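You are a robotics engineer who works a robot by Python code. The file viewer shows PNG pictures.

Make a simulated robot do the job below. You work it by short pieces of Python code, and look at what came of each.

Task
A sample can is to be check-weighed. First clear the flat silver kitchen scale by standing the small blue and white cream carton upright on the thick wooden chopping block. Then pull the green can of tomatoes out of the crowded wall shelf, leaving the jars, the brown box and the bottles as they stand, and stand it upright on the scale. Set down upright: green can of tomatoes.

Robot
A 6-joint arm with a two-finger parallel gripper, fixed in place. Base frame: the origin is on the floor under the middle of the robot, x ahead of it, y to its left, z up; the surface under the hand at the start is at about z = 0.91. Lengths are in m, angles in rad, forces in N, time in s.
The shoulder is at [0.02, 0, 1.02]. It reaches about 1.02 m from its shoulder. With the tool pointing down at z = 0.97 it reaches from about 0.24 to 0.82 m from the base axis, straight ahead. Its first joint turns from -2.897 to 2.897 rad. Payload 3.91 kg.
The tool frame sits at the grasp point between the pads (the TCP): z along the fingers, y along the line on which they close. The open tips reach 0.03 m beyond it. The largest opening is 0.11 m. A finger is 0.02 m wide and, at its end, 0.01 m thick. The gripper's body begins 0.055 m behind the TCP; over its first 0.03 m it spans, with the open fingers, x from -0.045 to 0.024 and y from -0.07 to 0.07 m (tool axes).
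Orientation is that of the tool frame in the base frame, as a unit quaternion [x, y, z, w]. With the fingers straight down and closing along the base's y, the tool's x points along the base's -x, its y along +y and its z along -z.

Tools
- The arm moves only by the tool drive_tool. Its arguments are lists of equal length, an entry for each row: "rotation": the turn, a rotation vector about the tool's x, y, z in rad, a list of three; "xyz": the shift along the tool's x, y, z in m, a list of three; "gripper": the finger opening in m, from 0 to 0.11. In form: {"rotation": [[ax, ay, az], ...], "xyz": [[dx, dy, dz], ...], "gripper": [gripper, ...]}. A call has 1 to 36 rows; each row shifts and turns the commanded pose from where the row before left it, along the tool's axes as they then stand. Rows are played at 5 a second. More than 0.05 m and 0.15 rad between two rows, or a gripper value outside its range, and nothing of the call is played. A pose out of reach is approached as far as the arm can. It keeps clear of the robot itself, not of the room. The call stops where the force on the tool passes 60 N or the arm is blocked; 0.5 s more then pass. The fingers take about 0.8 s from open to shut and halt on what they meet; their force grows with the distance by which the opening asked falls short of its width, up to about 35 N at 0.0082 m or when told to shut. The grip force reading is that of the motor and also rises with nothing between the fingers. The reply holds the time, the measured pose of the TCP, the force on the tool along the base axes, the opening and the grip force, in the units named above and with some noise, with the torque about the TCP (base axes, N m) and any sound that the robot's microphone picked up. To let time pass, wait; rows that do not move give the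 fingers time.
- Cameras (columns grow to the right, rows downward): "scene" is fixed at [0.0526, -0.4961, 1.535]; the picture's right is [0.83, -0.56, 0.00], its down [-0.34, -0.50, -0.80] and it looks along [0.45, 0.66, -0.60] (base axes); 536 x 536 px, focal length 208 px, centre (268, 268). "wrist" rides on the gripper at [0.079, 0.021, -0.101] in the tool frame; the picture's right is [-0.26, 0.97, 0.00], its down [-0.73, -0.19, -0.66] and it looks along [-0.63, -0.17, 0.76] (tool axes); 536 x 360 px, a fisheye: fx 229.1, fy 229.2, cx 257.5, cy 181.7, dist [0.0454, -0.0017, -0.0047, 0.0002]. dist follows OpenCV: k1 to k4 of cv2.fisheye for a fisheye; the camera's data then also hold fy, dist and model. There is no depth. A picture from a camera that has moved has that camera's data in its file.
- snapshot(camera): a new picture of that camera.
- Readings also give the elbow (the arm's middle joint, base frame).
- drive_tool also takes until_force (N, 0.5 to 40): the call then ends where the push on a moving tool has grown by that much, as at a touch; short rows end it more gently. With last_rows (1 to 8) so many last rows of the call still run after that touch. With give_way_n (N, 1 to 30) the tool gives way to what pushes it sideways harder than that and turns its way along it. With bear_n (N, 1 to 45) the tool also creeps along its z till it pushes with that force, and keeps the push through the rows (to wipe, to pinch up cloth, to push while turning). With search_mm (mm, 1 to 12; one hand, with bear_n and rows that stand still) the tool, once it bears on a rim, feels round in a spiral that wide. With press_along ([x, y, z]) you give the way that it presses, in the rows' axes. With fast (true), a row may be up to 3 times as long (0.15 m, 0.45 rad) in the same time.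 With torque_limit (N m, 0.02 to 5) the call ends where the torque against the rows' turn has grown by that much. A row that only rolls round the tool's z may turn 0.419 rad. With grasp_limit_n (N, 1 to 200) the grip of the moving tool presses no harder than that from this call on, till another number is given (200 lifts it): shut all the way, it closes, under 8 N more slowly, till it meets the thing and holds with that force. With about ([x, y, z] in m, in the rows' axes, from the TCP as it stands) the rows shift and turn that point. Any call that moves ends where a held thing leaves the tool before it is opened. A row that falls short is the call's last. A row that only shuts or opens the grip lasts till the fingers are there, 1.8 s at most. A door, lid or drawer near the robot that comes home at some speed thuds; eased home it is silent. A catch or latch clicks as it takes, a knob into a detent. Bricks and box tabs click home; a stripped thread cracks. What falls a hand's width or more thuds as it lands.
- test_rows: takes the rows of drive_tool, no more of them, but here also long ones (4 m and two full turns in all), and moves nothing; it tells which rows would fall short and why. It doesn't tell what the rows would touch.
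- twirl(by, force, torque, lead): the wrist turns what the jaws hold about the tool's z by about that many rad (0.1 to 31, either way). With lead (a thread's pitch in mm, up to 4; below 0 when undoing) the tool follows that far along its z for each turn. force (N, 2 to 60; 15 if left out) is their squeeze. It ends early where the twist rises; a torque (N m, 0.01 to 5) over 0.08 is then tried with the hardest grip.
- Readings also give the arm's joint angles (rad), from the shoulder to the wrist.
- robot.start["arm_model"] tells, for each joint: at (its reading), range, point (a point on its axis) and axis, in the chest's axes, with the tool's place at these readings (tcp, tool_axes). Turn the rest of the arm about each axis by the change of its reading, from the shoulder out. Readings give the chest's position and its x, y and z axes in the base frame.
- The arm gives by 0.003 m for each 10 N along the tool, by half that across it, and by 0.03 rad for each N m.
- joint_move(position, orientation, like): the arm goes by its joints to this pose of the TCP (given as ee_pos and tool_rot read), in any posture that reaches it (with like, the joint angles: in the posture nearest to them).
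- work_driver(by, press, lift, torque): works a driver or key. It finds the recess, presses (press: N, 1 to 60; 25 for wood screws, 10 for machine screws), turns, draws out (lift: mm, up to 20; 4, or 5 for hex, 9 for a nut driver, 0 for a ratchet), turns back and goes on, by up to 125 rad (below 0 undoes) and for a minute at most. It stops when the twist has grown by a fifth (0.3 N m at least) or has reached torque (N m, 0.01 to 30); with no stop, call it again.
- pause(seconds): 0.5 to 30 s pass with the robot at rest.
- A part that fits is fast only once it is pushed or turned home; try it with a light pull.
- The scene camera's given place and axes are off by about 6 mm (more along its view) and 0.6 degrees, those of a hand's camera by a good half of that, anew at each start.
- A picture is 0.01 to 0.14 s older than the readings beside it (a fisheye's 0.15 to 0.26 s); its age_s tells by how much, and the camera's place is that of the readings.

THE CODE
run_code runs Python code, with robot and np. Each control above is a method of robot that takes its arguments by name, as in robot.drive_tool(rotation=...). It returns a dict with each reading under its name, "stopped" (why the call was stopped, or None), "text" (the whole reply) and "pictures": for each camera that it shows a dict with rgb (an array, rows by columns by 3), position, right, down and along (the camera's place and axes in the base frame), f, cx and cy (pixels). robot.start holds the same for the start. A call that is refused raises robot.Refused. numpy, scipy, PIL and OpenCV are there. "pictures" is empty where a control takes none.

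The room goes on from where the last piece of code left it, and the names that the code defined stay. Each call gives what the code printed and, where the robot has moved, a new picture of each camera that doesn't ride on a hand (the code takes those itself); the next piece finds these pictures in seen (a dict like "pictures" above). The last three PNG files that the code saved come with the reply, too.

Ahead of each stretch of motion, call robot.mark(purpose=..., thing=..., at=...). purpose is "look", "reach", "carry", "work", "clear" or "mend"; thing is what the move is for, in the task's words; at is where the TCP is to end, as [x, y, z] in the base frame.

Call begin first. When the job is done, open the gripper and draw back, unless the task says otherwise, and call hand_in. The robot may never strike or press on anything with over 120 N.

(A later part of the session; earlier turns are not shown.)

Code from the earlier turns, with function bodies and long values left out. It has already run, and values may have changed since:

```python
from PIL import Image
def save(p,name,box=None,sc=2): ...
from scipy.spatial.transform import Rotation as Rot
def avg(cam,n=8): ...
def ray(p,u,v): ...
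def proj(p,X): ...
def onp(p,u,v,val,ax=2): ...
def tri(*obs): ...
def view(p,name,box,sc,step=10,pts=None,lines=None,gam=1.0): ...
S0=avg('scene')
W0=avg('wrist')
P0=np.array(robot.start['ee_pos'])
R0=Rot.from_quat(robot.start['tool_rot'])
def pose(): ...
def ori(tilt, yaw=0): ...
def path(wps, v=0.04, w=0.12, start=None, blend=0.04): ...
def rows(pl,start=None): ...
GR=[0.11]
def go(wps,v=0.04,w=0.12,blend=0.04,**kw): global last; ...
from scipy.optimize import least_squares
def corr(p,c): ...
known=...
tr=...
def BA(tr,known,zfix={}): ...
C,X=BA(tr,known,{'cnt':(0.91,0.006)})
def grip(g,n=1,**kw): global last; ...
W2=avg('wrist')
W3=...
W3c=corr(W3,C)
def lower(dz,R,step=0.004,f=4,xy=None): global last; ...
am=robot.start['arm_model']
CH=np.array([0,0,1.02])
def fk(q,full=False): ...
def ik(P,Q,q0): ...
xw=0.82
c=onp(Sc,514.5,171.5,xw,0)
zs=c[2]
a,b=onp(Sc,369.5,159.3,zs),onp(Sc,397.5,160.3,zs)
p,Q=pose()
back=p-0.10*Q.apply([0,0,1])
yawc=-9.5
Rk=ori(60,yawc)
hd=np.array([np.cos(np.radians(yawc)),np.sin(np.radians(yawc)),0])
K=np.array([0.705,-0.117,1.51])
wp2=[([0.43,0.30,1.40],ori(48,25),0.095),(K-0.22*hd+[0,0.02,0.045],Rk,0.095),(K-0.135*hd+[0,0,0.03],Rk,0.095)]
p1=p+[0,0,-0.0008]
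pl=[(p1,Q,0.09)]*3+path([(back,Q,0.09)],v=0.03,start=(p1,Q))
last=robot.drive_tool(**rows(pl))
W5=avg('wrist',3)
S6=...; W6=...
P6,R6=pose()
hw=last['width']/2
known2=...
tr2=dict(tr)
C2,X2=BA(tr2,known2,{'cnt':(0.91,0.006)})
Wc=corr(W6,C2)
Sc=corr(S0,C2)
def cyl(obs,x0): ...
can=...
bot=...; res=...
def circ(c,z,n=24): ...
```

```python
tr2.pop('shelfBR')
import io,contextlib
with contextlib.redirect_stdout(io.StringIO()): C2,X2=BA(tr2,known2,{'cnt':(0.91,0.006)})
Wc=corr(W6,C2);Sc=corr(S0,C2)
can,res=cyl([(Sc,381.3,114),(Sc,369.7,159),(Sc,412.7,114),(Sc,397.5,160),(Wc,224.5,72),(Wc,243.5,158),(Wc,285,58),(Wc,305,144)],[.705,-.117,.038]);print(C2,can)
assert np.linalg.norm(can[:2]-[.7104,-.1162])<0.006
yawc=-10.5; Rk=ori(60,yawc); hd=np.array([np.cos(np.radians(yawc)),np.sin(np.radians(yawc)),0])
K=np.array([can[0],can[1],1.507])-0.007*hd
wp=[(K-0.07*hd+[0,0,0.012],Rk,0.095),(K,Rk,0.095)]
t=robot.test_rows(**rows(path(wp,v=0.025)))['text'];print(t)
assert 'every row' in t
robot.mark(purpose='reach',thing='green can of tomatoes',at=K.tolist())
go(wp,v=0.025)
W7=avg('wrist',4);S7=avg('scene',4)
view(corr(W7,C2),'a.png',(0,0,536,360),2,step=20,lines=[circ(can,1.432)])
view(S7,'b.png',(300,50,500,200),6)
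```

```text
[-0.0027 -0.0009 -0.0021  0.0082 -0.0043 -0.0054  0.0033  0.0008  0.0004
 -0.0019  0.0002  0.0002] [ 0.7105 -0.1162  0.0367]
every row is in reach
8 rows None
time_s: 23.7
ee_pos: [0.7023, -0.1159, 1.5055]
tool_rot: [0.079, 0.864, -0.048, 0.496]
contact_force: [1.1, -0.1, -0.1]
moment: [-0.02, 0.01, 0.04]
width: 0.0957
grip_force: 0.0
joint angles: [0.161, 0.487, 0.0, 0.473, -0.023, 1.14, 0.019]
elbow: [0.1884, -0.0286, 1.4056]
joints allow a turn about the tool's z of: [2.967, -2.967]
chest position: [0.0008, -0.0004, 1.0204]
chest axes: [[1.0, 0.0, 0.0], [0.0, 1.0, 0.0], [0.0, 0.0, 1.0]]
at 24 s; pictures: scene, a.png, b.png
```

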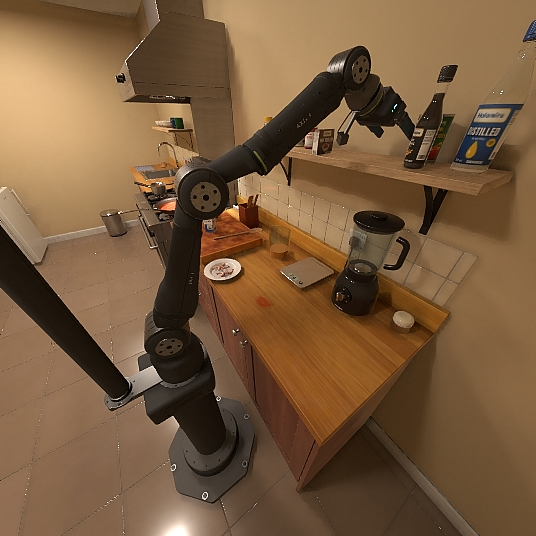

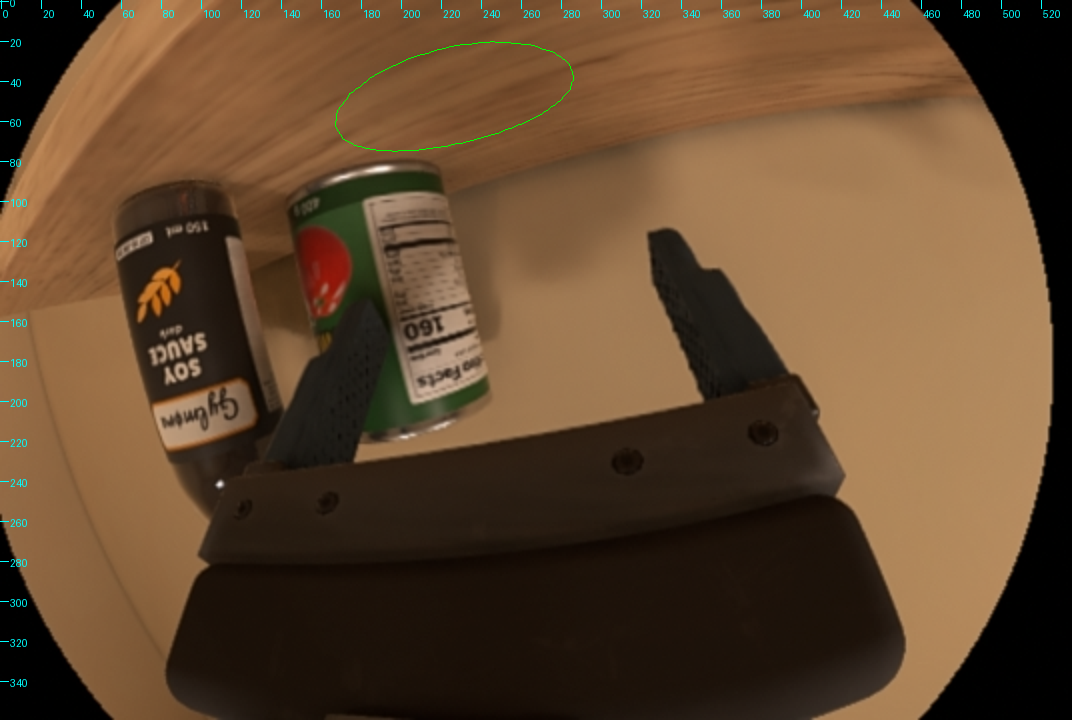

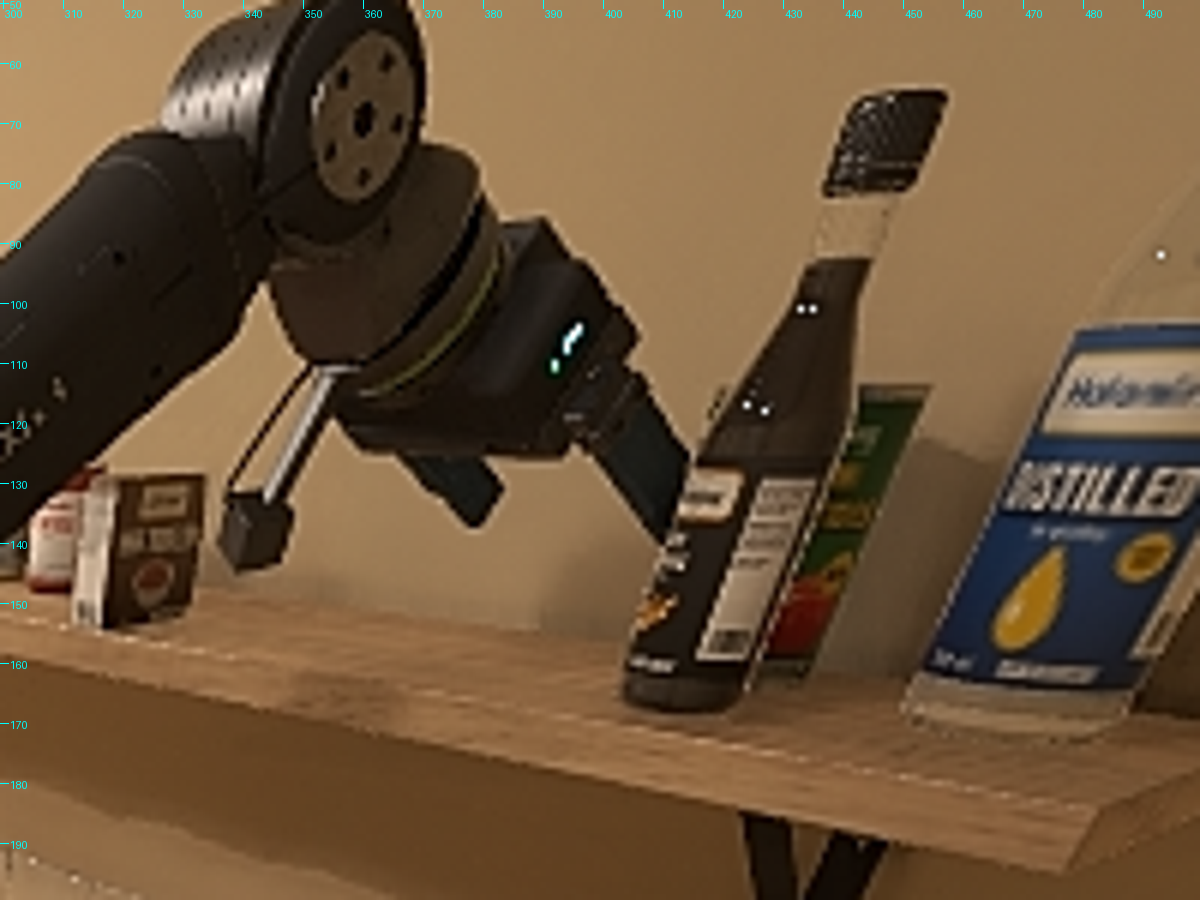

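```python
W8=avg('wrist');S8=avg('scene')
Wc=corr(W8,C2);Sc=corr(S8,C2)
print(np.abs(W8['rgb'].astype(int)-W7['rgb'])[70:220,130:260].mean())
can2,res=cyl([(Sc,418.7,114),(Sc,455,114),(Sc,434,161),(Wc,143,100),(Wc,220,85),(Wc,245.5,197)],[.77,-.18,.037]);print(can2,res)
bot2,res=cyl([(Sc,402.7,164),(Sc,415,127),(Sc,423.5,165),(Sc,438.5,127),(Wc,57,115),(Wc,80,222),(Wc,117,105),(Wc,138,190)],[.685,-.21,.024]);print(bot2,res)
view(Wc,'a.png',(40,60,280,250),5,lines=[circ(can2,1.432),circ(can2,1.54),circ(bot2,1.432)])
view(Sc,'b.png',(380,90,520,200),8,lines=[circ(can2,1.432),circ(can2,1.54),circ(bot2,1.432)])
print('shelf back edge',[onp(Wc,*q,1.432) for q in [(240,90),(300,74),(400,52),(130,133),(40,150)]])
```

```text
4.913247863247864
[ 0.7619 -0.1891  0.037 ] [ 0.0009  0.0013 -0.0006 -0.0007 -0.0001 -0.0007]
[ 0.6768 -0.2164  0.0229] [-0.0008  0.0005  0.0002 -0.0004 -0.0009  0.0011 -0.0003  0.0006]
shelf back edge [array([ 0.8104, -0.1491,  1.432 ]), array([ 0.8146, -0.0849,  1.432 ]), array([0.8046, 0.0155, 1.432 ]), array([ 0.8147, -0.3282,  1.432 ]), array([ 0.6892, -0.3587,  1.432 ])]
at 24 s; pictures: a.png, b.png
```

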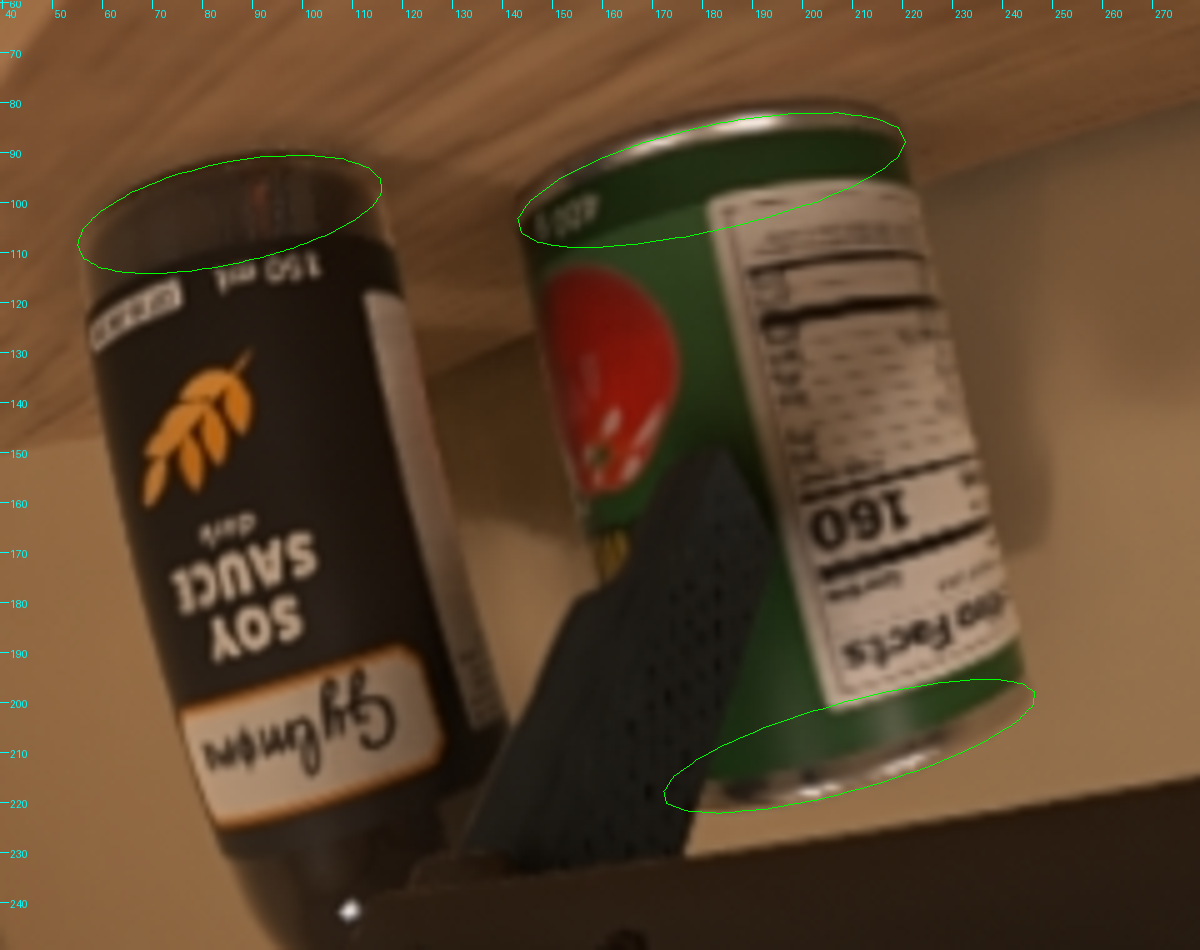

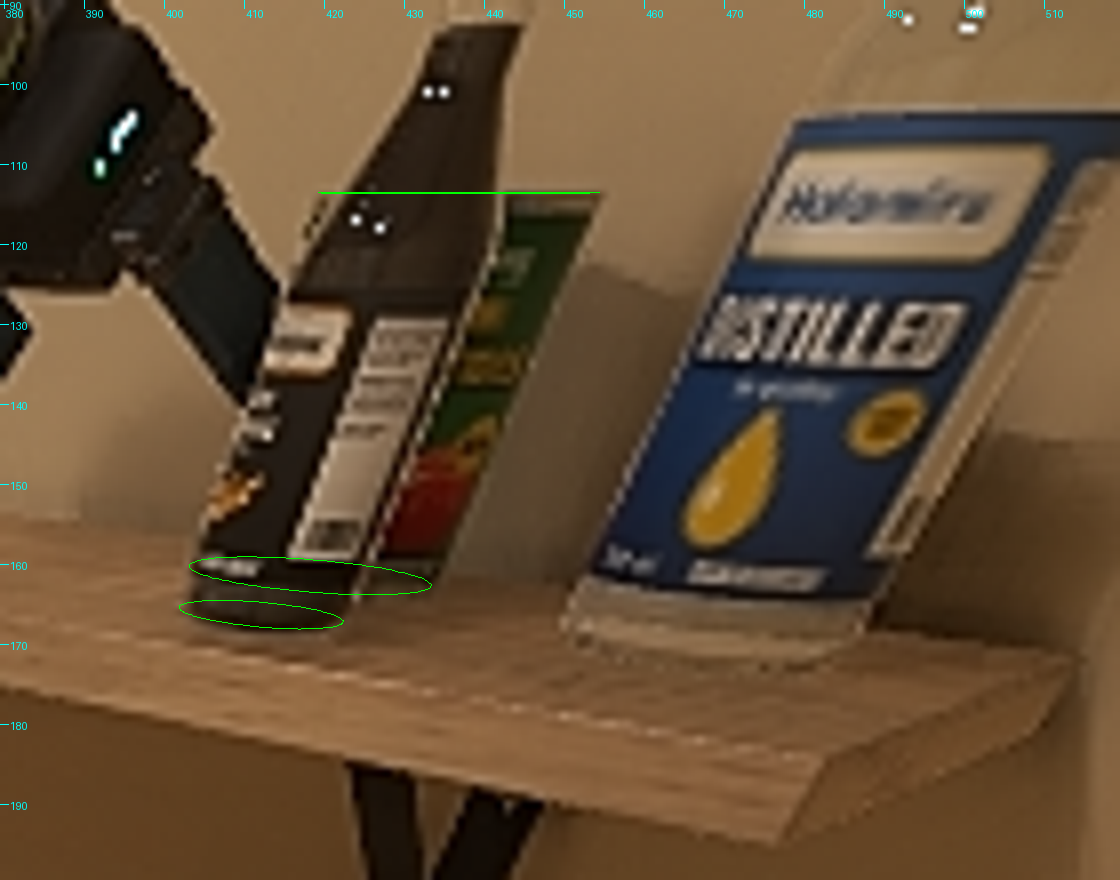

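```python
P8,R8=pose()
def tooled(p,P,R):
    q=dict(p); q['position']=R.inv().apply(p['position']-P)
    for k in('right','down','along'): q[k]=R.inv().apply(p[k])
    return q
W8=avg('wrist',16); Wc=corr(W8,C2)
Wt=tooled(corr(W0,C2),P0,R0)
for x in (0.01,0.0125):
    print(x,[onp(Wt,*q,x,0) for q in [(334,113.5),(345,111.5),(350,115),(361,131),(371,132),(408,184),(388,188),(414,184),(425,200),(399,192)]])
view(Wc,'a.png',(100,30,400,160),4,gam=0.8)
view(Wc,'b.png',(300,100,440,260),7,gam=0.55)
view(S6,'c.png',(285,55,395,140),11,gam=0.55)
# bottle profile from the scene
Sc=corr(S0,C2)
def prof(p,u,v,c):
    o,d=ray(p,u,v); n=np.linalg.norm(d[:2]); e=c[:2]-o[:2]; t=e@d[:2]/n**2; X=o+t*d; return round(X[2],3),round(float(np.linalg.norm(X[:2]-c[:2])),4)
print([prof(Sc,*q,bot2) for q in [(415,127),(418.5,120),(426,109),(432,99),(434.5,93),(436.3,82),(441.5,66)]])
print([prof(Sc,*q,bot2) for q in [(438.5,127),(441.3,119),(441.7,109),(442.3,100),(444.5,93),(451.5,80),(457.5,65)]])
```

```text
0.01 [array([0.01  , 0.055 , 0.0282]), array([0.01  , 0.0622, 0.0281]), array([0.01  , 0.0636, 0.0224]), array([0.01  , 0.0631, 0.0024]), array([ 0.01  ,  0.0678, -0.0004]), array([ 0.01  ,  0.0678, -0.0419]), array([ 0.01  ,  0.0588, -0.0416]), array([ 0.01  ,  0.0702, -0.0426]), array([ 0.01  ,  0.0705, -0.0517]), array([ 0.01  ,  0.0622, -0.0449])]
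0.0125 [array([0.0125, 0.0538, 0.0233]), array([0.0125, 0.0608, 0.0233]), array([0.0125, 0.0621, 0.0177]), array([ 0.0125,  0.0616, -0.0015]), array([ 0.0125,  0.0662, -0.0042]), array([ 0.0125,  0.0661, -0.0441]), array([ 0.0125,  0.0574, -0.0438]), array([ 0.0125,  0.0685, -0.0448]), array([ 0.0125,  0.0687, -0.0535]), array([ 0.0125,  0.0607, -0.047 ])]
[(np.float64(1.514), 0.0234), (np.float64(1.528), 0.0213), (np.float64(1.548), 0.0142), (np.float64(1.565), 0.0097), (np.float64(1.575), 0.0091), (np.float64(1.593), 0.0131), (np.float64(1.618), 0.0141)]
[(np.float64(1.515), 0.0225), (np.float64(1.53), 0.0217), (np.float64(1.548), 0.0151), (np.float64(1.563), 0.0099), (np.float64(1.575), 0.0089), (np.float64(1.595), 0.0123), (np.float64(1.617), 0.0126)]
at 24 s; pictures: a.png, b.png, c.png
```

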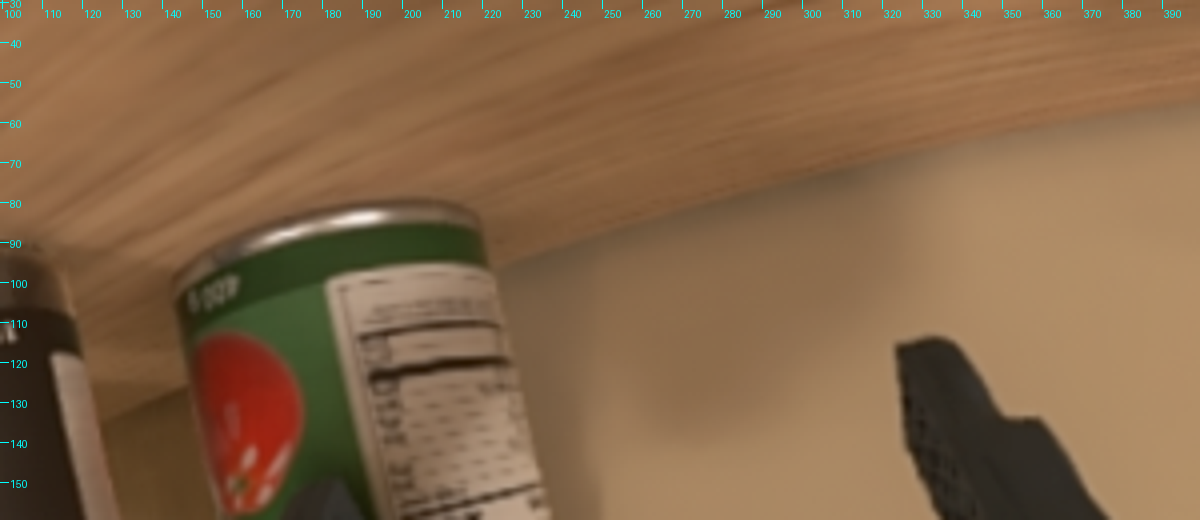

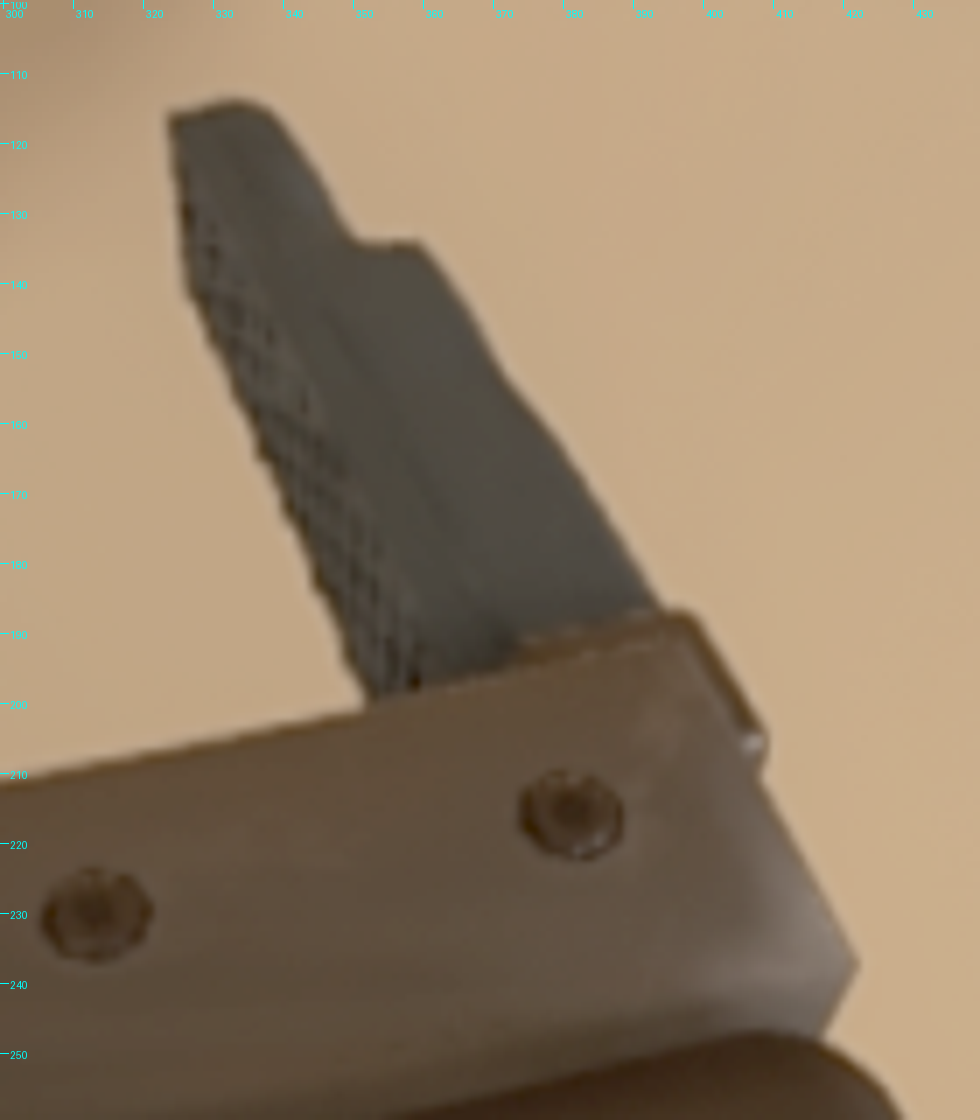

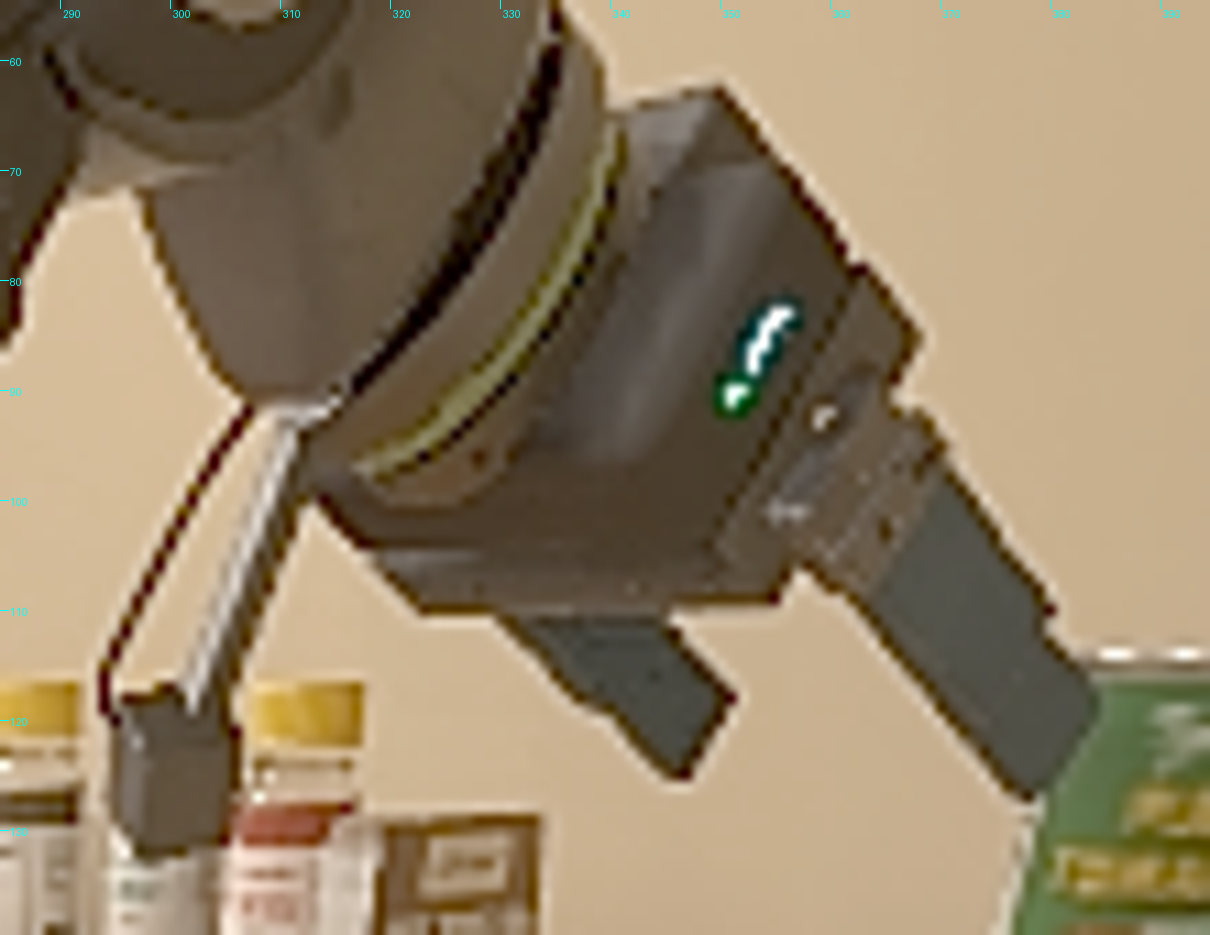

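```python
W6c=corr(W6,C2)
for z in (1.429,1.430,1.431):
    print(z,'W8',[round(onp(Wc,*q,z)[0],4) for q in [(225,96),(250,87.5),(300,74),(350,62.5),(398,56),(125,134.5),(146,126)]])
    print('  W6',[round(onp(W6c,*q,z)[0],4) for q in [(200,104),(225,95.5),(296,75),(338,67)]])
    print('  S',[round(onp(Sc,*q,z)[0],4) for q in [(345,150),(365,152.5),(430,161),(450,163.5),(500,169.5)]])
    print('  can rim dist',[round(float(np.linalg.norm(onp(Wc,*q,z)[:2]-can2[:2])),4) for q in [(150,91),(170,82.5),(192,79),(212,80.5)]])
def boxpts(x,y,z,d=0.004):
    g=[np.linspace(a,b,max(2,int(abs(b-a)/d)+1)) for a,b in (x,y,z)]
    M=np.stack(np.meshgrid(*g,indexing='ij'),-1); m=np.ones(M.shape[:3],bool); m[1:-1,1:-1,1:-1]=False; return M[m]
BODY=np.vstack([boxpts((-.045,.024),(-.066,.066),(-.125,-.055),.005)])
CAM=boxpts((.062,.103),(.003,.04),(-.127,-.085),.01)
from functools import lru_cache
@lru_cache(None)
def fing(w):
    o=[]
    for s in (1,-1):
        h=w/2; o+=[boxpts((-.01,.01),(s*h,s*(h+.01)),(0,.03),.003),boxpts((-.0125,.0125),(s*h,s*(h+.014)),(-.042,0.001),.003),boxpts((-.015,.015),(s*h,s*(h+.0155)),(-.055,-.042),.003)]
    return np.vstack(o)
bz=[1.43,1.522,1.53,1.548,1.564,1.588,1.593,1.62];br=[.023,.023,.0215,.0147,.010,.010,.0135,.0135]
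XW=0.819
def dbot(Pw):
    d=np.linalg.norm(Pw[:,:2]-bot2[:2],axis=1)-np.interp(Pw[:,2],bz,br); return np.where(Pw[:,2]>1.62,np.hypot(np.maximum(d,0),Pw[:,2]-1.62),d).min()
def dcan(Pw,c):
    d=np.linalg.norm(Pw[:,:2]-c[:2],axis=1)-.037; return np.where(Pw[:,2]>1.54,np.hypot(np.maximum(d,0),Pw[:,2]-1.54),d).min()
def clear(P,R,w):
    F=P+R.apply(fing(round(w,3)));B=P+R.apply(BODY);Cm=P+R.apply(CAM);A=np.vstack([F,B,Cm])
    return dict(bot=round(dbot(A),4),wall=round(XW-A[:,0].max(),4),shelf=round(A[:,2].min()-1.43,4),canB=round(dcan(B,can2),4),canF=round(dcan(F,can2),4))
res=[]
for yaw in range(-30,-71,-5):
  for tilt in (65,70,75,80,85):
    for zc in (1.505,1.515,1.525):
      for dep in (0.010,0.015):
        R=ori(tilt,yaw); P=np.array([can2[0],can2[1],zc])-(0.03-dep)*R.apply([0,0,1])
        wr=np.linalg.norm(P-0.205*R.apply([0,0,1])-[.02,0,1.02])
        if wr>0.835: continue
        c=clear(P,R,0.084); res.append((min(c['bot'],c['wall'],c['shelf']),yaw,tilt,zc,dep,round(wr,3),{k:float(v) for k,v in c.items()}))
res.sort(key=lambda r:-r[0])
for r in res[:40]: print(r[1:])
pts=np.array(am['point']);print('max wrist',np.linalg.norm(pts[3]-pts[1])+np.linalg.norm(pts[5]-pts[3]))
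```

```text
1.429 W8 [np.float64(0.8271), np.float64(0.8248), np.float64(0.8265), np.float64(0.8249), np.float64(0.8314), np.float64(0.8222), np.float64(0.8269)]
  W6 [np.float64(0.8217), np.float64(0.8237), np.float64(0.8274), np.float64(0.8398)]
  S [np.float64(0.7983), np.float64(0.8058), np.float64(0.8178), np.float64(0.8227), np.float64(0.8366)]
  can rim dist [0.0392, 0.0398, 0.0376, 0.0354]
1.43 W8 [np.float64(0.8231), np.float64(0.8209), np.float64(0.8225), np.float64(0.821), np.float64(0.8273), np.float64(0.8183), np.float64(0.8229)]
  W6 [np.float64(0.8177), np.float64(0.8197), np.float64(0.8233), np.float64(0.8355)]
  S [np.float64(0.7913), np.float64(0.7988), np.float64(0.8107), np.float64(0.8155), np.float64(0.8293)]
  can rim dist [0.0413, 0.0426, 0.0404, 0.0371]
1.431 W8 [np.float64(0.8191), np.float64(0.8169), np.float64(0.8185), np.float64(0.817), np.float64(0.8233), np.float64(0.8144), np.float64(0.8189)]
  W6 [np.float64(0.8136), np.float64(0.8156), np.float64(0.8191), np.float64(0.8313)]
  S [np.float64(0.7844), np.float64(0.7918), np.float64(0.8036), np.float64(0.8083), np.float64(0.8221)]
  can rim dist [0.0436, 0.0455, 0.0432, 0.039]
(-55, 75, 1.515, 0.01, np.float64(0.829), {'bot': 0.0064, 'wall': 0.0075, 'shelf': 0.0127, 'canB': 0.0328, 'canF': 0.005})
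(-55, 80, 1.525, 0.01, np.float64(0.821), {'bot': 0.0064, 'wall': 0.0078, 'shelf': 0.0118, 'canB': 0.036, 'canF': 0.005})
(-60, 80, 1.525, 0.01, np.float64(0.833), {'bot': 0.0084, 'wall': 0.0063, 'shelf': 0.0118, 'canB': 0.036, 'canF': 0.005})
(-55, 80, 1.525, 0.015, np.float64(0.823), {'bot': 0.0064, 'wall': 0.005, 'shelf': 0.0109, 'canB': 0.031, 'canF': 0.005})
(-55, 75, 1.515, 0.015, np.float64(0.83), {'bot': 0.0064, 'wall': 0.0047, 'shelf': 0.0114, 'canB': 0.0278, 'canF': 0.005})
(-60, 80, 1.525, 0.015, np.float64(0.835), {'bot': 0.0083, 'wall': 0.0038, 'shelf': 0.0109, 'canB': 0.031, 'canF': 0.005})
(-50, 70, 1.505, 0.01, np.float64(0.827), {'bot': 0.0037, 'wall': 0.009, 'shelf': 0.0141, 'canB': 0.0283, 'canF': 0.005})
(-50, 70, 1.505, 0.015, np.float64(0.828), {'bot': 0.0037, 'wall': 0.006, 'shelf': 0.0124, 'canB': 0.0233, 'canF': 0.005})
(-50, 70, 1.515, 0.01, np.float64(0.834), {'bot': 0.0037, 'wall': 0.009, 'shelf': 0.0241, 'canB': 0.0318, 'canF': 0.005})
(-50, 70, 1.515, 0.015, np.float64(0.835), {'bot': 0.0037, 'wall': 0.006, 'shelf': 0.0224, 'canB': 0.0268, 'canF': 0.005})
(-50, 75, 1.515, 0.01, np.float64(0.818), {'bot': 0.0037, 'wall': 0.0094, 'shelf': 0.0127, 'canB': 0.0328, 'canF': 0.005})
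(-50, 75, 1.515, 0.015, np.float64(0.82), {'bot': 0.0037, 'wall': 0.0063, 'shelf': 0.0114, 'canB': 0.0278, 'canF': 0.005})
(-50, 75, 1.525, 0.01, np.float64(0.825), {'bot': 0.0037, 'wall': 0.0094, 'shelf': 0.0227, 'canB': 0.0355, 'canF': 0.005})
(-50, 75, 1.525, 0.015, np.float64(0.826), {'bot': 0.0037, 'wall': 0.0063, 'shelf': 0.0214, 'canB': 0.0305, 'canF': 0.005})
(-50, 80, 1.525, 0.01, np.float64(0.81), {'bot': 0.0037, 'wall': 0.0098, 'shelf': 0.0118, 'canB': 0.036, 'canF': 0.005})
(-50, 80, 1.525, 0.015, np.float64(0.812), {'bot': 0.0037, 'wall': 0.0066, 'shelf': 0.0109, 'canB': 0.031, 'canF': 0.005})
(-50, 75, 1.505, 0.01, np.float64(0.811), {'bot': 0.0037, 'wall': 0.0094, 'shelf': 0.0027, 'canB': 0.0302, 'canF': 0.005})
(-55, 75, 1.505, 0.01, np.float64(0.822), {'bot': 0.0063, 'wall': 0.0075, 'shelf': 0.0027, 'canB': 0.0302, 'canF': 0.005})
(-60, 75, 1.505, 0.01, np.float64(0.834), {'bot': 0.0083, 'wall': 0.0059, 'shelf': 0.0027, 'canB': 0.0302, 'canF': 0.005})
(-50, 80, 1.515, 0.01, np.float64(0.803), {'bot': 0.0037, 'wall': 0.0098, 'shelf': 0.0018, 'canB': 0.0342, 'canF': 0.005})
(-55, 80, 1.515, 0.01, np.float64(0.814), {'bot': 0.0064, 'wall': 0.0078, 'shelf': 0.0018, 'canB': 0.0342, 'canF': 0.005})
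(-60, 80, 1.515, 0.01, np.float64(0.827), {'bot': 0.0083, 'wall': 0.0063, 'shelf': 0.0018, 'canB': 0.0342, 'canF': 0.005})
(-50, 85, 1.525, 0.01, np.float64(0.796), {'bot': 0.0037, 'wall': 0.0103, 'shelf': 0.0015, 'canB': 0.0369, 'canF': 0.005})
(-55, 85, 1.525, 0.01, np.float64(0.807), {'bot': 0.0064, 'wall': 0.0083, 'shelf': 0.0015, 'canB': 0.0369, 'canF': 0.005})
(-60, 85, 1.525, 0.01, np.float64(0.82), {'bot': 0.0083, 'wall': 0.0066, 'shelf': 0.0015, 'canB': 0.0369, 'canF': 0.005})
(-65, 85, 1.525, 0.01, np.float64(0.833), {'bot': 0.0107, 'wall': 0.0054, 'shelf': 0.0015, 'canB': 0.0369, 'canF': 0.005})
(-50, 75, 1.505, 0.015, np.float64(0.813), {'bot': 0.0037, 'wall': 0.0063, 'shelf': 0.0014, 'canB': 0.0252, 'canF': 0.005})
(-55, 75, 1.505, 0.015, np.float64(0.824), {'bot': 0.0064, 'wall': 0.0047, 'shelf': 0.0014, 'canB': 0.0252, 'canF': 0.005})
(-45, 70, 1.525, 0.01, np.float64(0.831), {'bot': 0.0013, 'wall': 0.0112, 'shelf': 0.0341, 'canB': 0.0351, 'canF': 0.005})
(-45, 70, 1.525, 0.015, np.float64(0.833), {'bot': 0.0013, 'wall': 0.0079, 'shelf': 0.0324, 'canB': 0.0301, 'canF': 0.005})
(-50, 85, 1.525, 0.015, np.float64(0.798), {'bot': 0.0037, 'wall': 0.0071, 'shelf': 0.0011, 'canB': 0.0319, 'canF': 0.005})
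(-55, 85, 1.525, 0.015, np.float64(0.809), {'bot': 0.0064, 'wall': 0.0054, 'shelf': 0.0011, 'canB': 0.0319, 'canF': 0.005})
(-60, 85, 1.525, 0.015, np.float64(0.821), {'bot': 0.0083, 'wall': 0.0041, 'shelf': 0.0011, 'canB': 0.0319, 'canF': 0.005})
(-65, 85, 1.525, 0.015, np.float64(0.835), {'bot': 0.0098, 'wall': 0.0033, 'shelf': 0.0011, 'canB': 0.0319, 'canF': 0.005})
(-50, 80, 1.515, 0.015, np.float64(0.805), {'bot': 0.0037, 'wall': 0.0066, 'shelf': 0.0009, 'canB': 0.0292, 'canF': 0.005})
(-55, 80, 1.515, 0.015, np.float64(0.816), {'bot': 0.0063, 'wall': 0.005, 'shelf': 0.0009, 'canB': 0.0292, 'canF': 0.005})
(-60, 80, 1.515, 0.015, np.float64(0.828), {'bot': 0.0083, 'wall': 0.0038, 'shelf': 0.0009, 'canB': 0.0292, 'canF': 0.005})
(-45, 75, 1.525, 0.01, np.float64(0.815), {'bot': 0.0006, 'wall': 0.0116, 'shelf': 0.0227, 'canB': 0.0355, 'canF': 0.005})
(-45, 75, 1.525, 0.015, np.float64(0.817), {'bot': 0.0006, 'wall': 0.0082, 'shelf': 0.0214, 'canB': 0.0305, 'canF': 0.005})
(-45, 65, 1.505, 0.01, np.float64(0.834), {'bot': 0.0005, 'wall': 0.0109, 'shelf': 0.026, 'canB': 0.0268, 'canF': 0.005})
max wrist 0.8222088806300041
at 24 s; pictures: none, as the robot has not moved
```

```python
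Mt=np.array([Wt['right'],Wt['down'],Wt['along']]).T; ct=Wt['position']
def cambox(a,b,l0,l1): return np.array([ct+Mt@[i*a,j*b,k] for i in(-1,1) for j in(-1,1) for k in (l0,l1)])
cb=cambox(.0125,.0125,-.026,0.0)
E=[(i,j) for i in range(8) for j in range(i) if bin(i^j).count('1')==1]
ims=[]
for S,P,R,box in [(S0,P0,R0,(205,178,245,218)),(S6,P6,R6,(280,104,320,144)),(S8,P8,R8,(322,116,362,156))]:
    V=P+R.apply(cb); view(corr(S,C2),'t.png',box,12,step=5,lines=[[V[i],V[j]] for i,j in E],gam=0.7); ims.append(np.array(Image.open('t.png')))
Image.fromarray(np.hstack(ims)).save('t.png'); print(cb)
```

```text
[[ 0.1055  0.0184 -0.113 ]
 [ 0.0891  0.014  -0.0933]
 [ 0.0873  0.0136 -0.1294]
 [ 0.0708  0.0091 -0.1098]
 [ 0.0991  0.0426 -0.1129]
 [ 0.0826  0.0381 -0.0933]
 [ 0.0808  0.0377 -0.1293]
 [ 0.0644  0.0333 -0.1097]]
at 24 s; pictures: t.png
```

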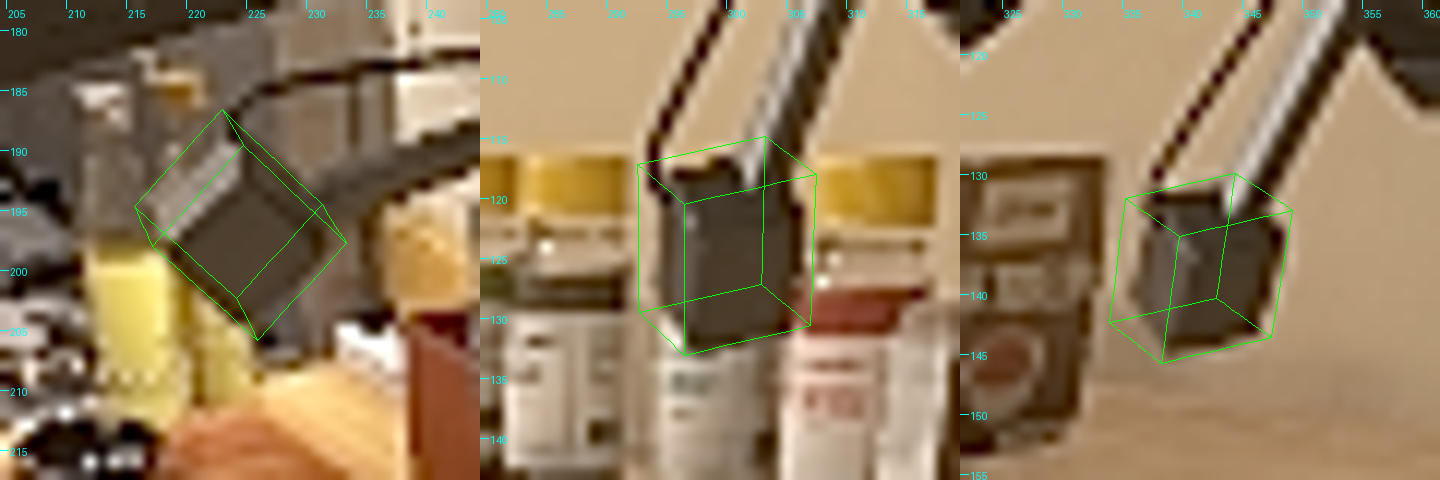

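```python
CAM=cambox(.0115,.0115,-.025,0.0); XW=0.823
yawc=-53; Rk=ori(79,yawc); hd=np.array([np.cos(np.radians(yawc)),np.sin(np.radians(yawc)),0]); lf=np.array([-hd[1],hd[0],0])
K=np.array([can2[0],can2[1],1.517])-0.016*Rk.apply([0,0,1])+0.0005*lf
pre=K-0.055*hd+[0,0,0.004]
print(K,pre,np.linalg.norm(K-0.205*Rk.apply([0,0,1])-[.02,0,1.02]))
wpA=[(K-0.078*hd+[0,0,0.004],ori(75,-44),0.085),(pre,Rk,0.085)]
q=np.array(last['joint angles'])
for P,R,g in path(wpA+[(K,Rk,0.085),(K+[0,0,.005]-0.003*hd,Rk,0.085)],v=0.015,w=0.1,blend=0.015):
    q,e=ik(P,R,q); print(P,{k:float(v) for k,v in clear(P,R,g).items()},q.round(2),e)
print(robot.test_rows(**rows(path(wpA+[(K,Rk,0.085),(K+[0,0,.005]-0.003*hd,Rk,0.085)],v=0.015,w=0.1,blend=0.015)))['text'])
```

```text
[ 0.7529 -0.1762  1.5201] [ 0.7198 -0.1323  1.5241] 0.8155991394493983
[ 0.7025 -0.1158  1.5064] {'bot': 0.0191, 'wall': 0.078, 'shelf': 0.0415, 'canB': 0.0706, 'canF': 0.0056} [ 0.15  0.48 -0.    0.49 -0.06  1.12  0.05] 0.0
[ 0.7028 -0.1156  1.5082] {'bot': 0.02, 'wall': 0.0749, 'shelf': 0.0393, 'canB': 0.0753, 'canF': 0.0084} [ 0.13  0.47 -0.    0.51 -0.15  1.09  0.12] 0.0
[ 0.7034 -0.1153  1.5109] {'bot': 0.0214, 'wall': 0.0708, 'shelf': 0.0362, 'canB': 0.082, 'canF': 0.0122} [ 0.1   0.46  0.    0.54 -0.28  1.05  0.24] 0.0
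[ 0.7039 -0.115   1.5137] {'bot': 0.0233, 'wall': 0.0669, 'shelf': 0.0331, 'canB': 0.0881, 'canF': 0.0157} [ 0.06  0.46  0.    0.55 -0.41  1.04  0.36] 0.0
[ 0.7044 -0.1148  1.5164] {'bot': 0.0239, 'wall': 0.0639, 'shelf': 0.0301, 'canB': 0.0934, 'canF': 0.0193} [ 0.03  0.47  0.    0.55 -0.55  1.04  0.47] 0.0
[ 0.705  -0.1145  1.5191] {'bot': 0.0227, 'wall': 0.0611, 'shelf': 0.0273, 'canB': 0.098, 'canF': 0.023} [ 0.    0.48  0.    0.55 -0.68  1.05  0.59] 0.0
[ 0.7055 -0.1142  1.5218] {'bot': 0.0226, 'wall': 0.0592, 'shelf': 0.0248, 'canB': 0.1018, 'canF': 0.0266} [-0.02  0.5   0.    0.53 -0.8   1.08  0.69] 0.0
[ 0.7083 -0.1173  1.5236] {'bot': 0.0205, 'wall': 0.0553, 'shelf': 0.0216, 'canB': 0.1009, 'canF': 0.0272} [-0.04  0.54  0.    0.49 -0.91  1.12  0.77] 0.0
[ 0.7148 -0.1258  1.524 ] {'bot': 0.015, 'wall': 0.0478, 'shelf': 0.0168, 'canB': 0.0924, 'canF': 0.0234} [-0.05  0.59  0.    0.43 -1.    1.16  0.83] 0.0
[ 0.7227 -0.1363  1.5236] {'bot': 0.01, 'wall': 0.0395, 'shelf': 0.0131, 'canB': 0.0802, 'canF': 0.0173} [-0.04  0.64  0.    0.36 -1.05  1.19  0.84] 0.0
[ 0.7311 -0.1473  1.5227] {'bot': 0.0094, 'wall': 0.0311, 'shelf': 0.0122, 'canB': 0.0663, 'canF': 0.0098} [-0.02  0.68  0.    0.31 -1.03  1.19  0.82] 0.0
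[ 0.7395 -0.1585  1.5217] {'bot': 0.0063, 'wall': 0.0227, 'shelf': 0.0112, 'canB': 0.0524, 'canF': 0.0055} [-0.    0.72  0.    0.24 -1.01  1.19  0.79] 0.0
[ 0.7479 -0.1697  1.5206] {'bot': 0.0054, 'wall': 0.0143, 'shelf': 0.0102, 'canB': 0.0385, 'canF': 0.005} [ 0.01  0.76  0.    0.17 -0.99  1.19  0.75] 0.0
[ 0.7523 -0.1755  1.5213] {'bot': 0.0054, 'wall': 0.0099, 'shelf': 0.0108, 'canB': 0.0315, 'canF': 0.005} [ 0.02  0.8  -0.    0.1  -0.97  1.2   0.72] 0.0
[ 0.7511 -0.1739  1.5251] {'bot': 0.0054, 'wall': 0.0111, 'shelf': 0.0146, 'canB': 0.0342, 'canF': 0.005} [ 0.02  0.81 -0.    0.07 -0.96  1.22  0.7 ] 0.0
every row is in reach
at 24 s; pictures: scene
```

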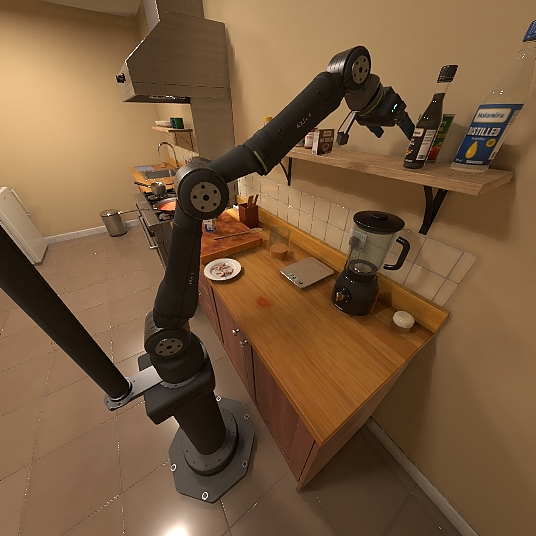

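```python
yawc=-52.5; Rk=ori(80,yawc); hd=np.array([np.cos(np.radians(yawc)),np.sin(np.radians(yawc)),0]); lf=np.array([-hd[1],hd[0],0])
K=np.array([can2[0],can2[1],1.518])-0.016*Rk.apply([0,0,1])+0.0005*lf
pre=K-0.055*hd+[0,0,0.004]
wpA=[(K-0.078*hd+[0,0,0.004],ori(76,-44),0.085),(pre,Rk,0.085)]
robot.mark(purpose='reach',thing='green can of tomatoes',at=K.tolist())
go(wpA,v=0.015,w=0.09,blend=0.015)
W9=avg('wrist');S9=avg('scene');P9,R9=pose()
Wc=corr(W9,C2);Sc=corr(S9,C2)
view(Wc,'a.png',(60,40,420,290),3,step=20,lines=[circ(can2,1.43),circ(can2,1.54),circ(bot2,1.43)])
view(Sc,'b.png',(300,50,500,200),6,lines=[circ(can2,1.43),circ(can2,1.54),circ(bot2,1.43)])
```

```text
11 rows None
time_s: 26.3
ee_pos: [0.7202, -0.1319, 1.5248]
tool_rot: [0.341, 0.687, -0.282, 0.576]
contact_force: [-0.1, 0.6, 0.4]
moment: [-0.01, 0.0, -0.02]
width: 0.0871
grip_force: 0.1
joint angles: [-0.049, 0.621, 0.0, 0.401, -1.068, 1.171, 0.869]
elbow: [0.2397, 0.0105, 1.3777]
joints allow a turn about the tool's z of: [2.094, -3.84]
chest position: [0.0009, -0.0004, 1.0204]
chest axes: [[1.0, 0.0, -0.0001], [0.0, 1.0, 0.0], [0.0001, 0.0, 1.0]]
at 26 s; pictures: scene, a.png, b.png
```

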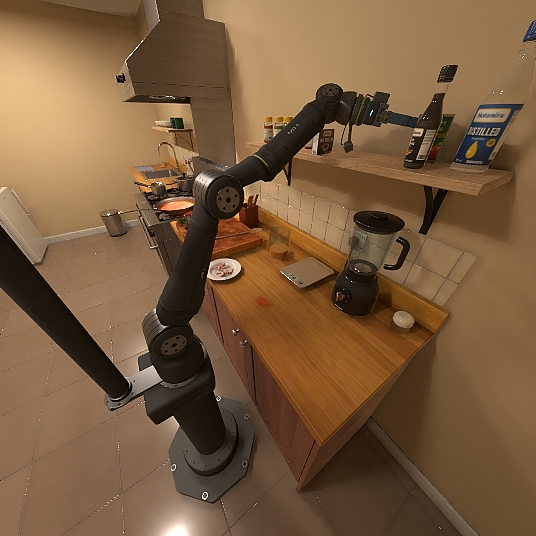

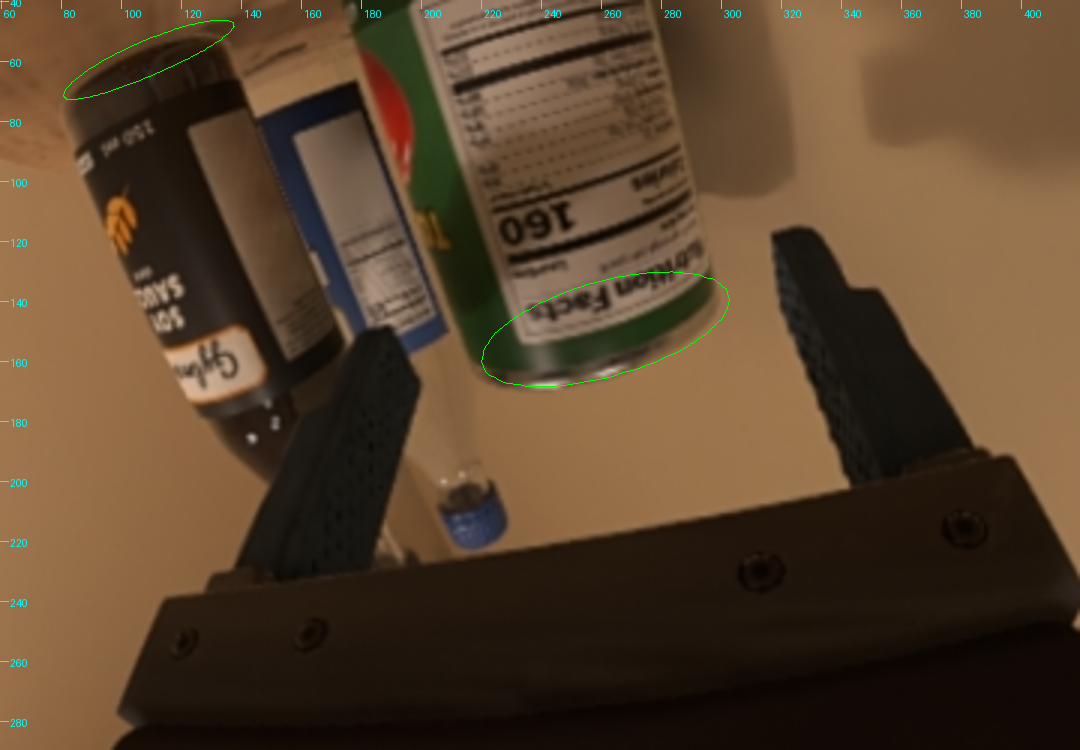

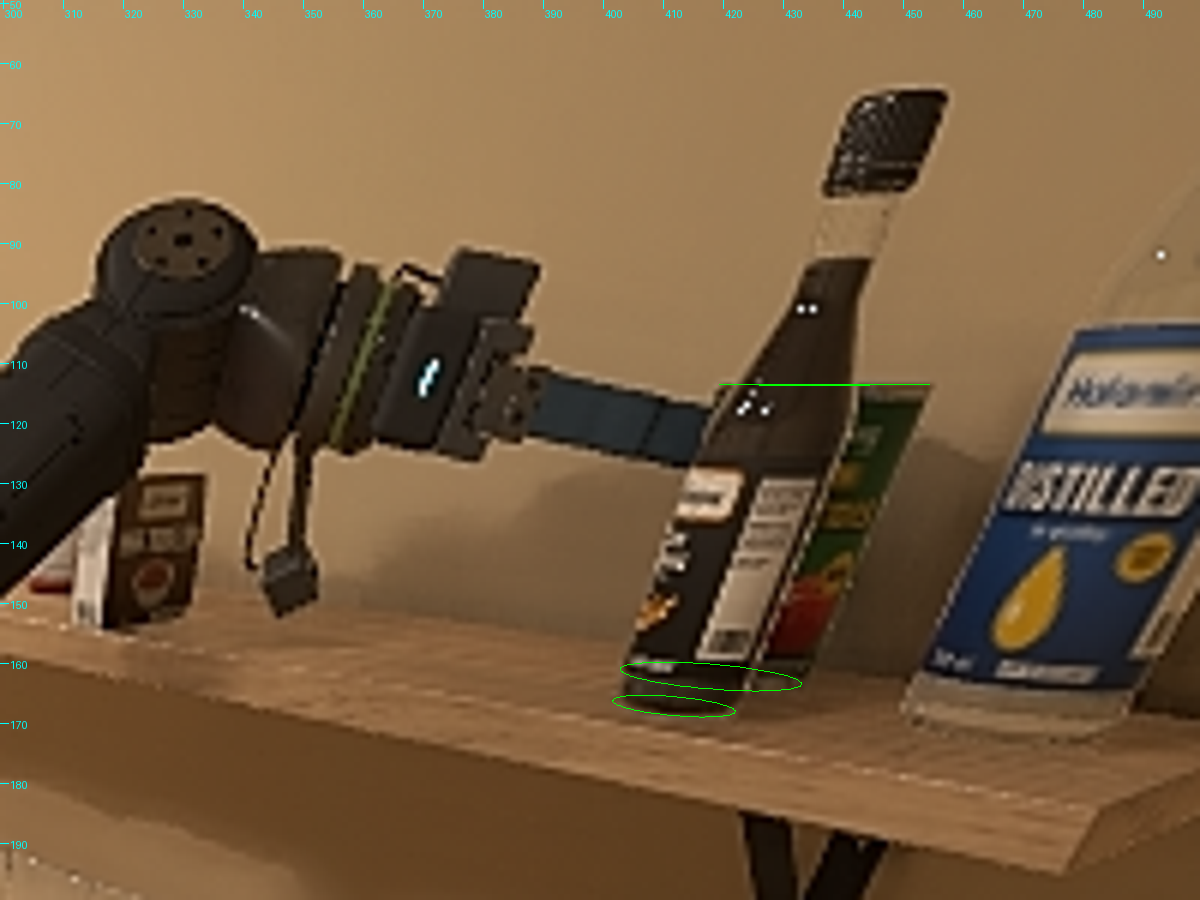

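```python
W8c=corr(W8,C2);W9c=corr(W9,C2)
def sil(p,c,z0,z1):
    e=c[:2]-p['position'][:2]; D=np.linalg.norm(e); e/=D; n=np.array([-e[1],e[0]]); a=c[2]/D
    return [[[*(c[:2]+c[2]*(s*np.sqrt(1-a*a)*n-a*e)),z] for z in (z0,z1)] for s in (1,-1)]
can3,res=cyl([(W8c,143,100),(W8c,220,85),(W8c,245.5,197),(W9c,178,53),(W9c,217,160),(W9c,278.5,45),(W9c,297.5,133)],[.76,-.19,.037]);print(can3,res)
bot3,res=cyl([(W8c,57,115),(W8c,80,222),(W8c,117,105),(W8c,138,190),(W9c,85,92),(W9c,124,172),(W9c,141,67),(W9c,174,150)],[.677,-.216,.023]);print(bot3,res)
view(W9c,'a.png',(60,0,340,200),5,step=10,lines=[circ(can3,1.43),circ(can3,1.54),circ(bot3,1.43)]+sil(W9c,can3,1.43,1.54)+sil(W9c,bot3,1.43,1.52),gam=.7)
```

```text
[ 0.757  -0.1856  0.0356] [-0.0002  0.0002 -0.0004  0.0002 -0.0001  0.0006 -0.0004]
[ 0.6743 -0.2125  0.0223] [-0.0008  0.0011 -0.0003  0.0006  0.0002 -0.0005  0.     -0.0003]
at 26 s; pictures: a.png
```

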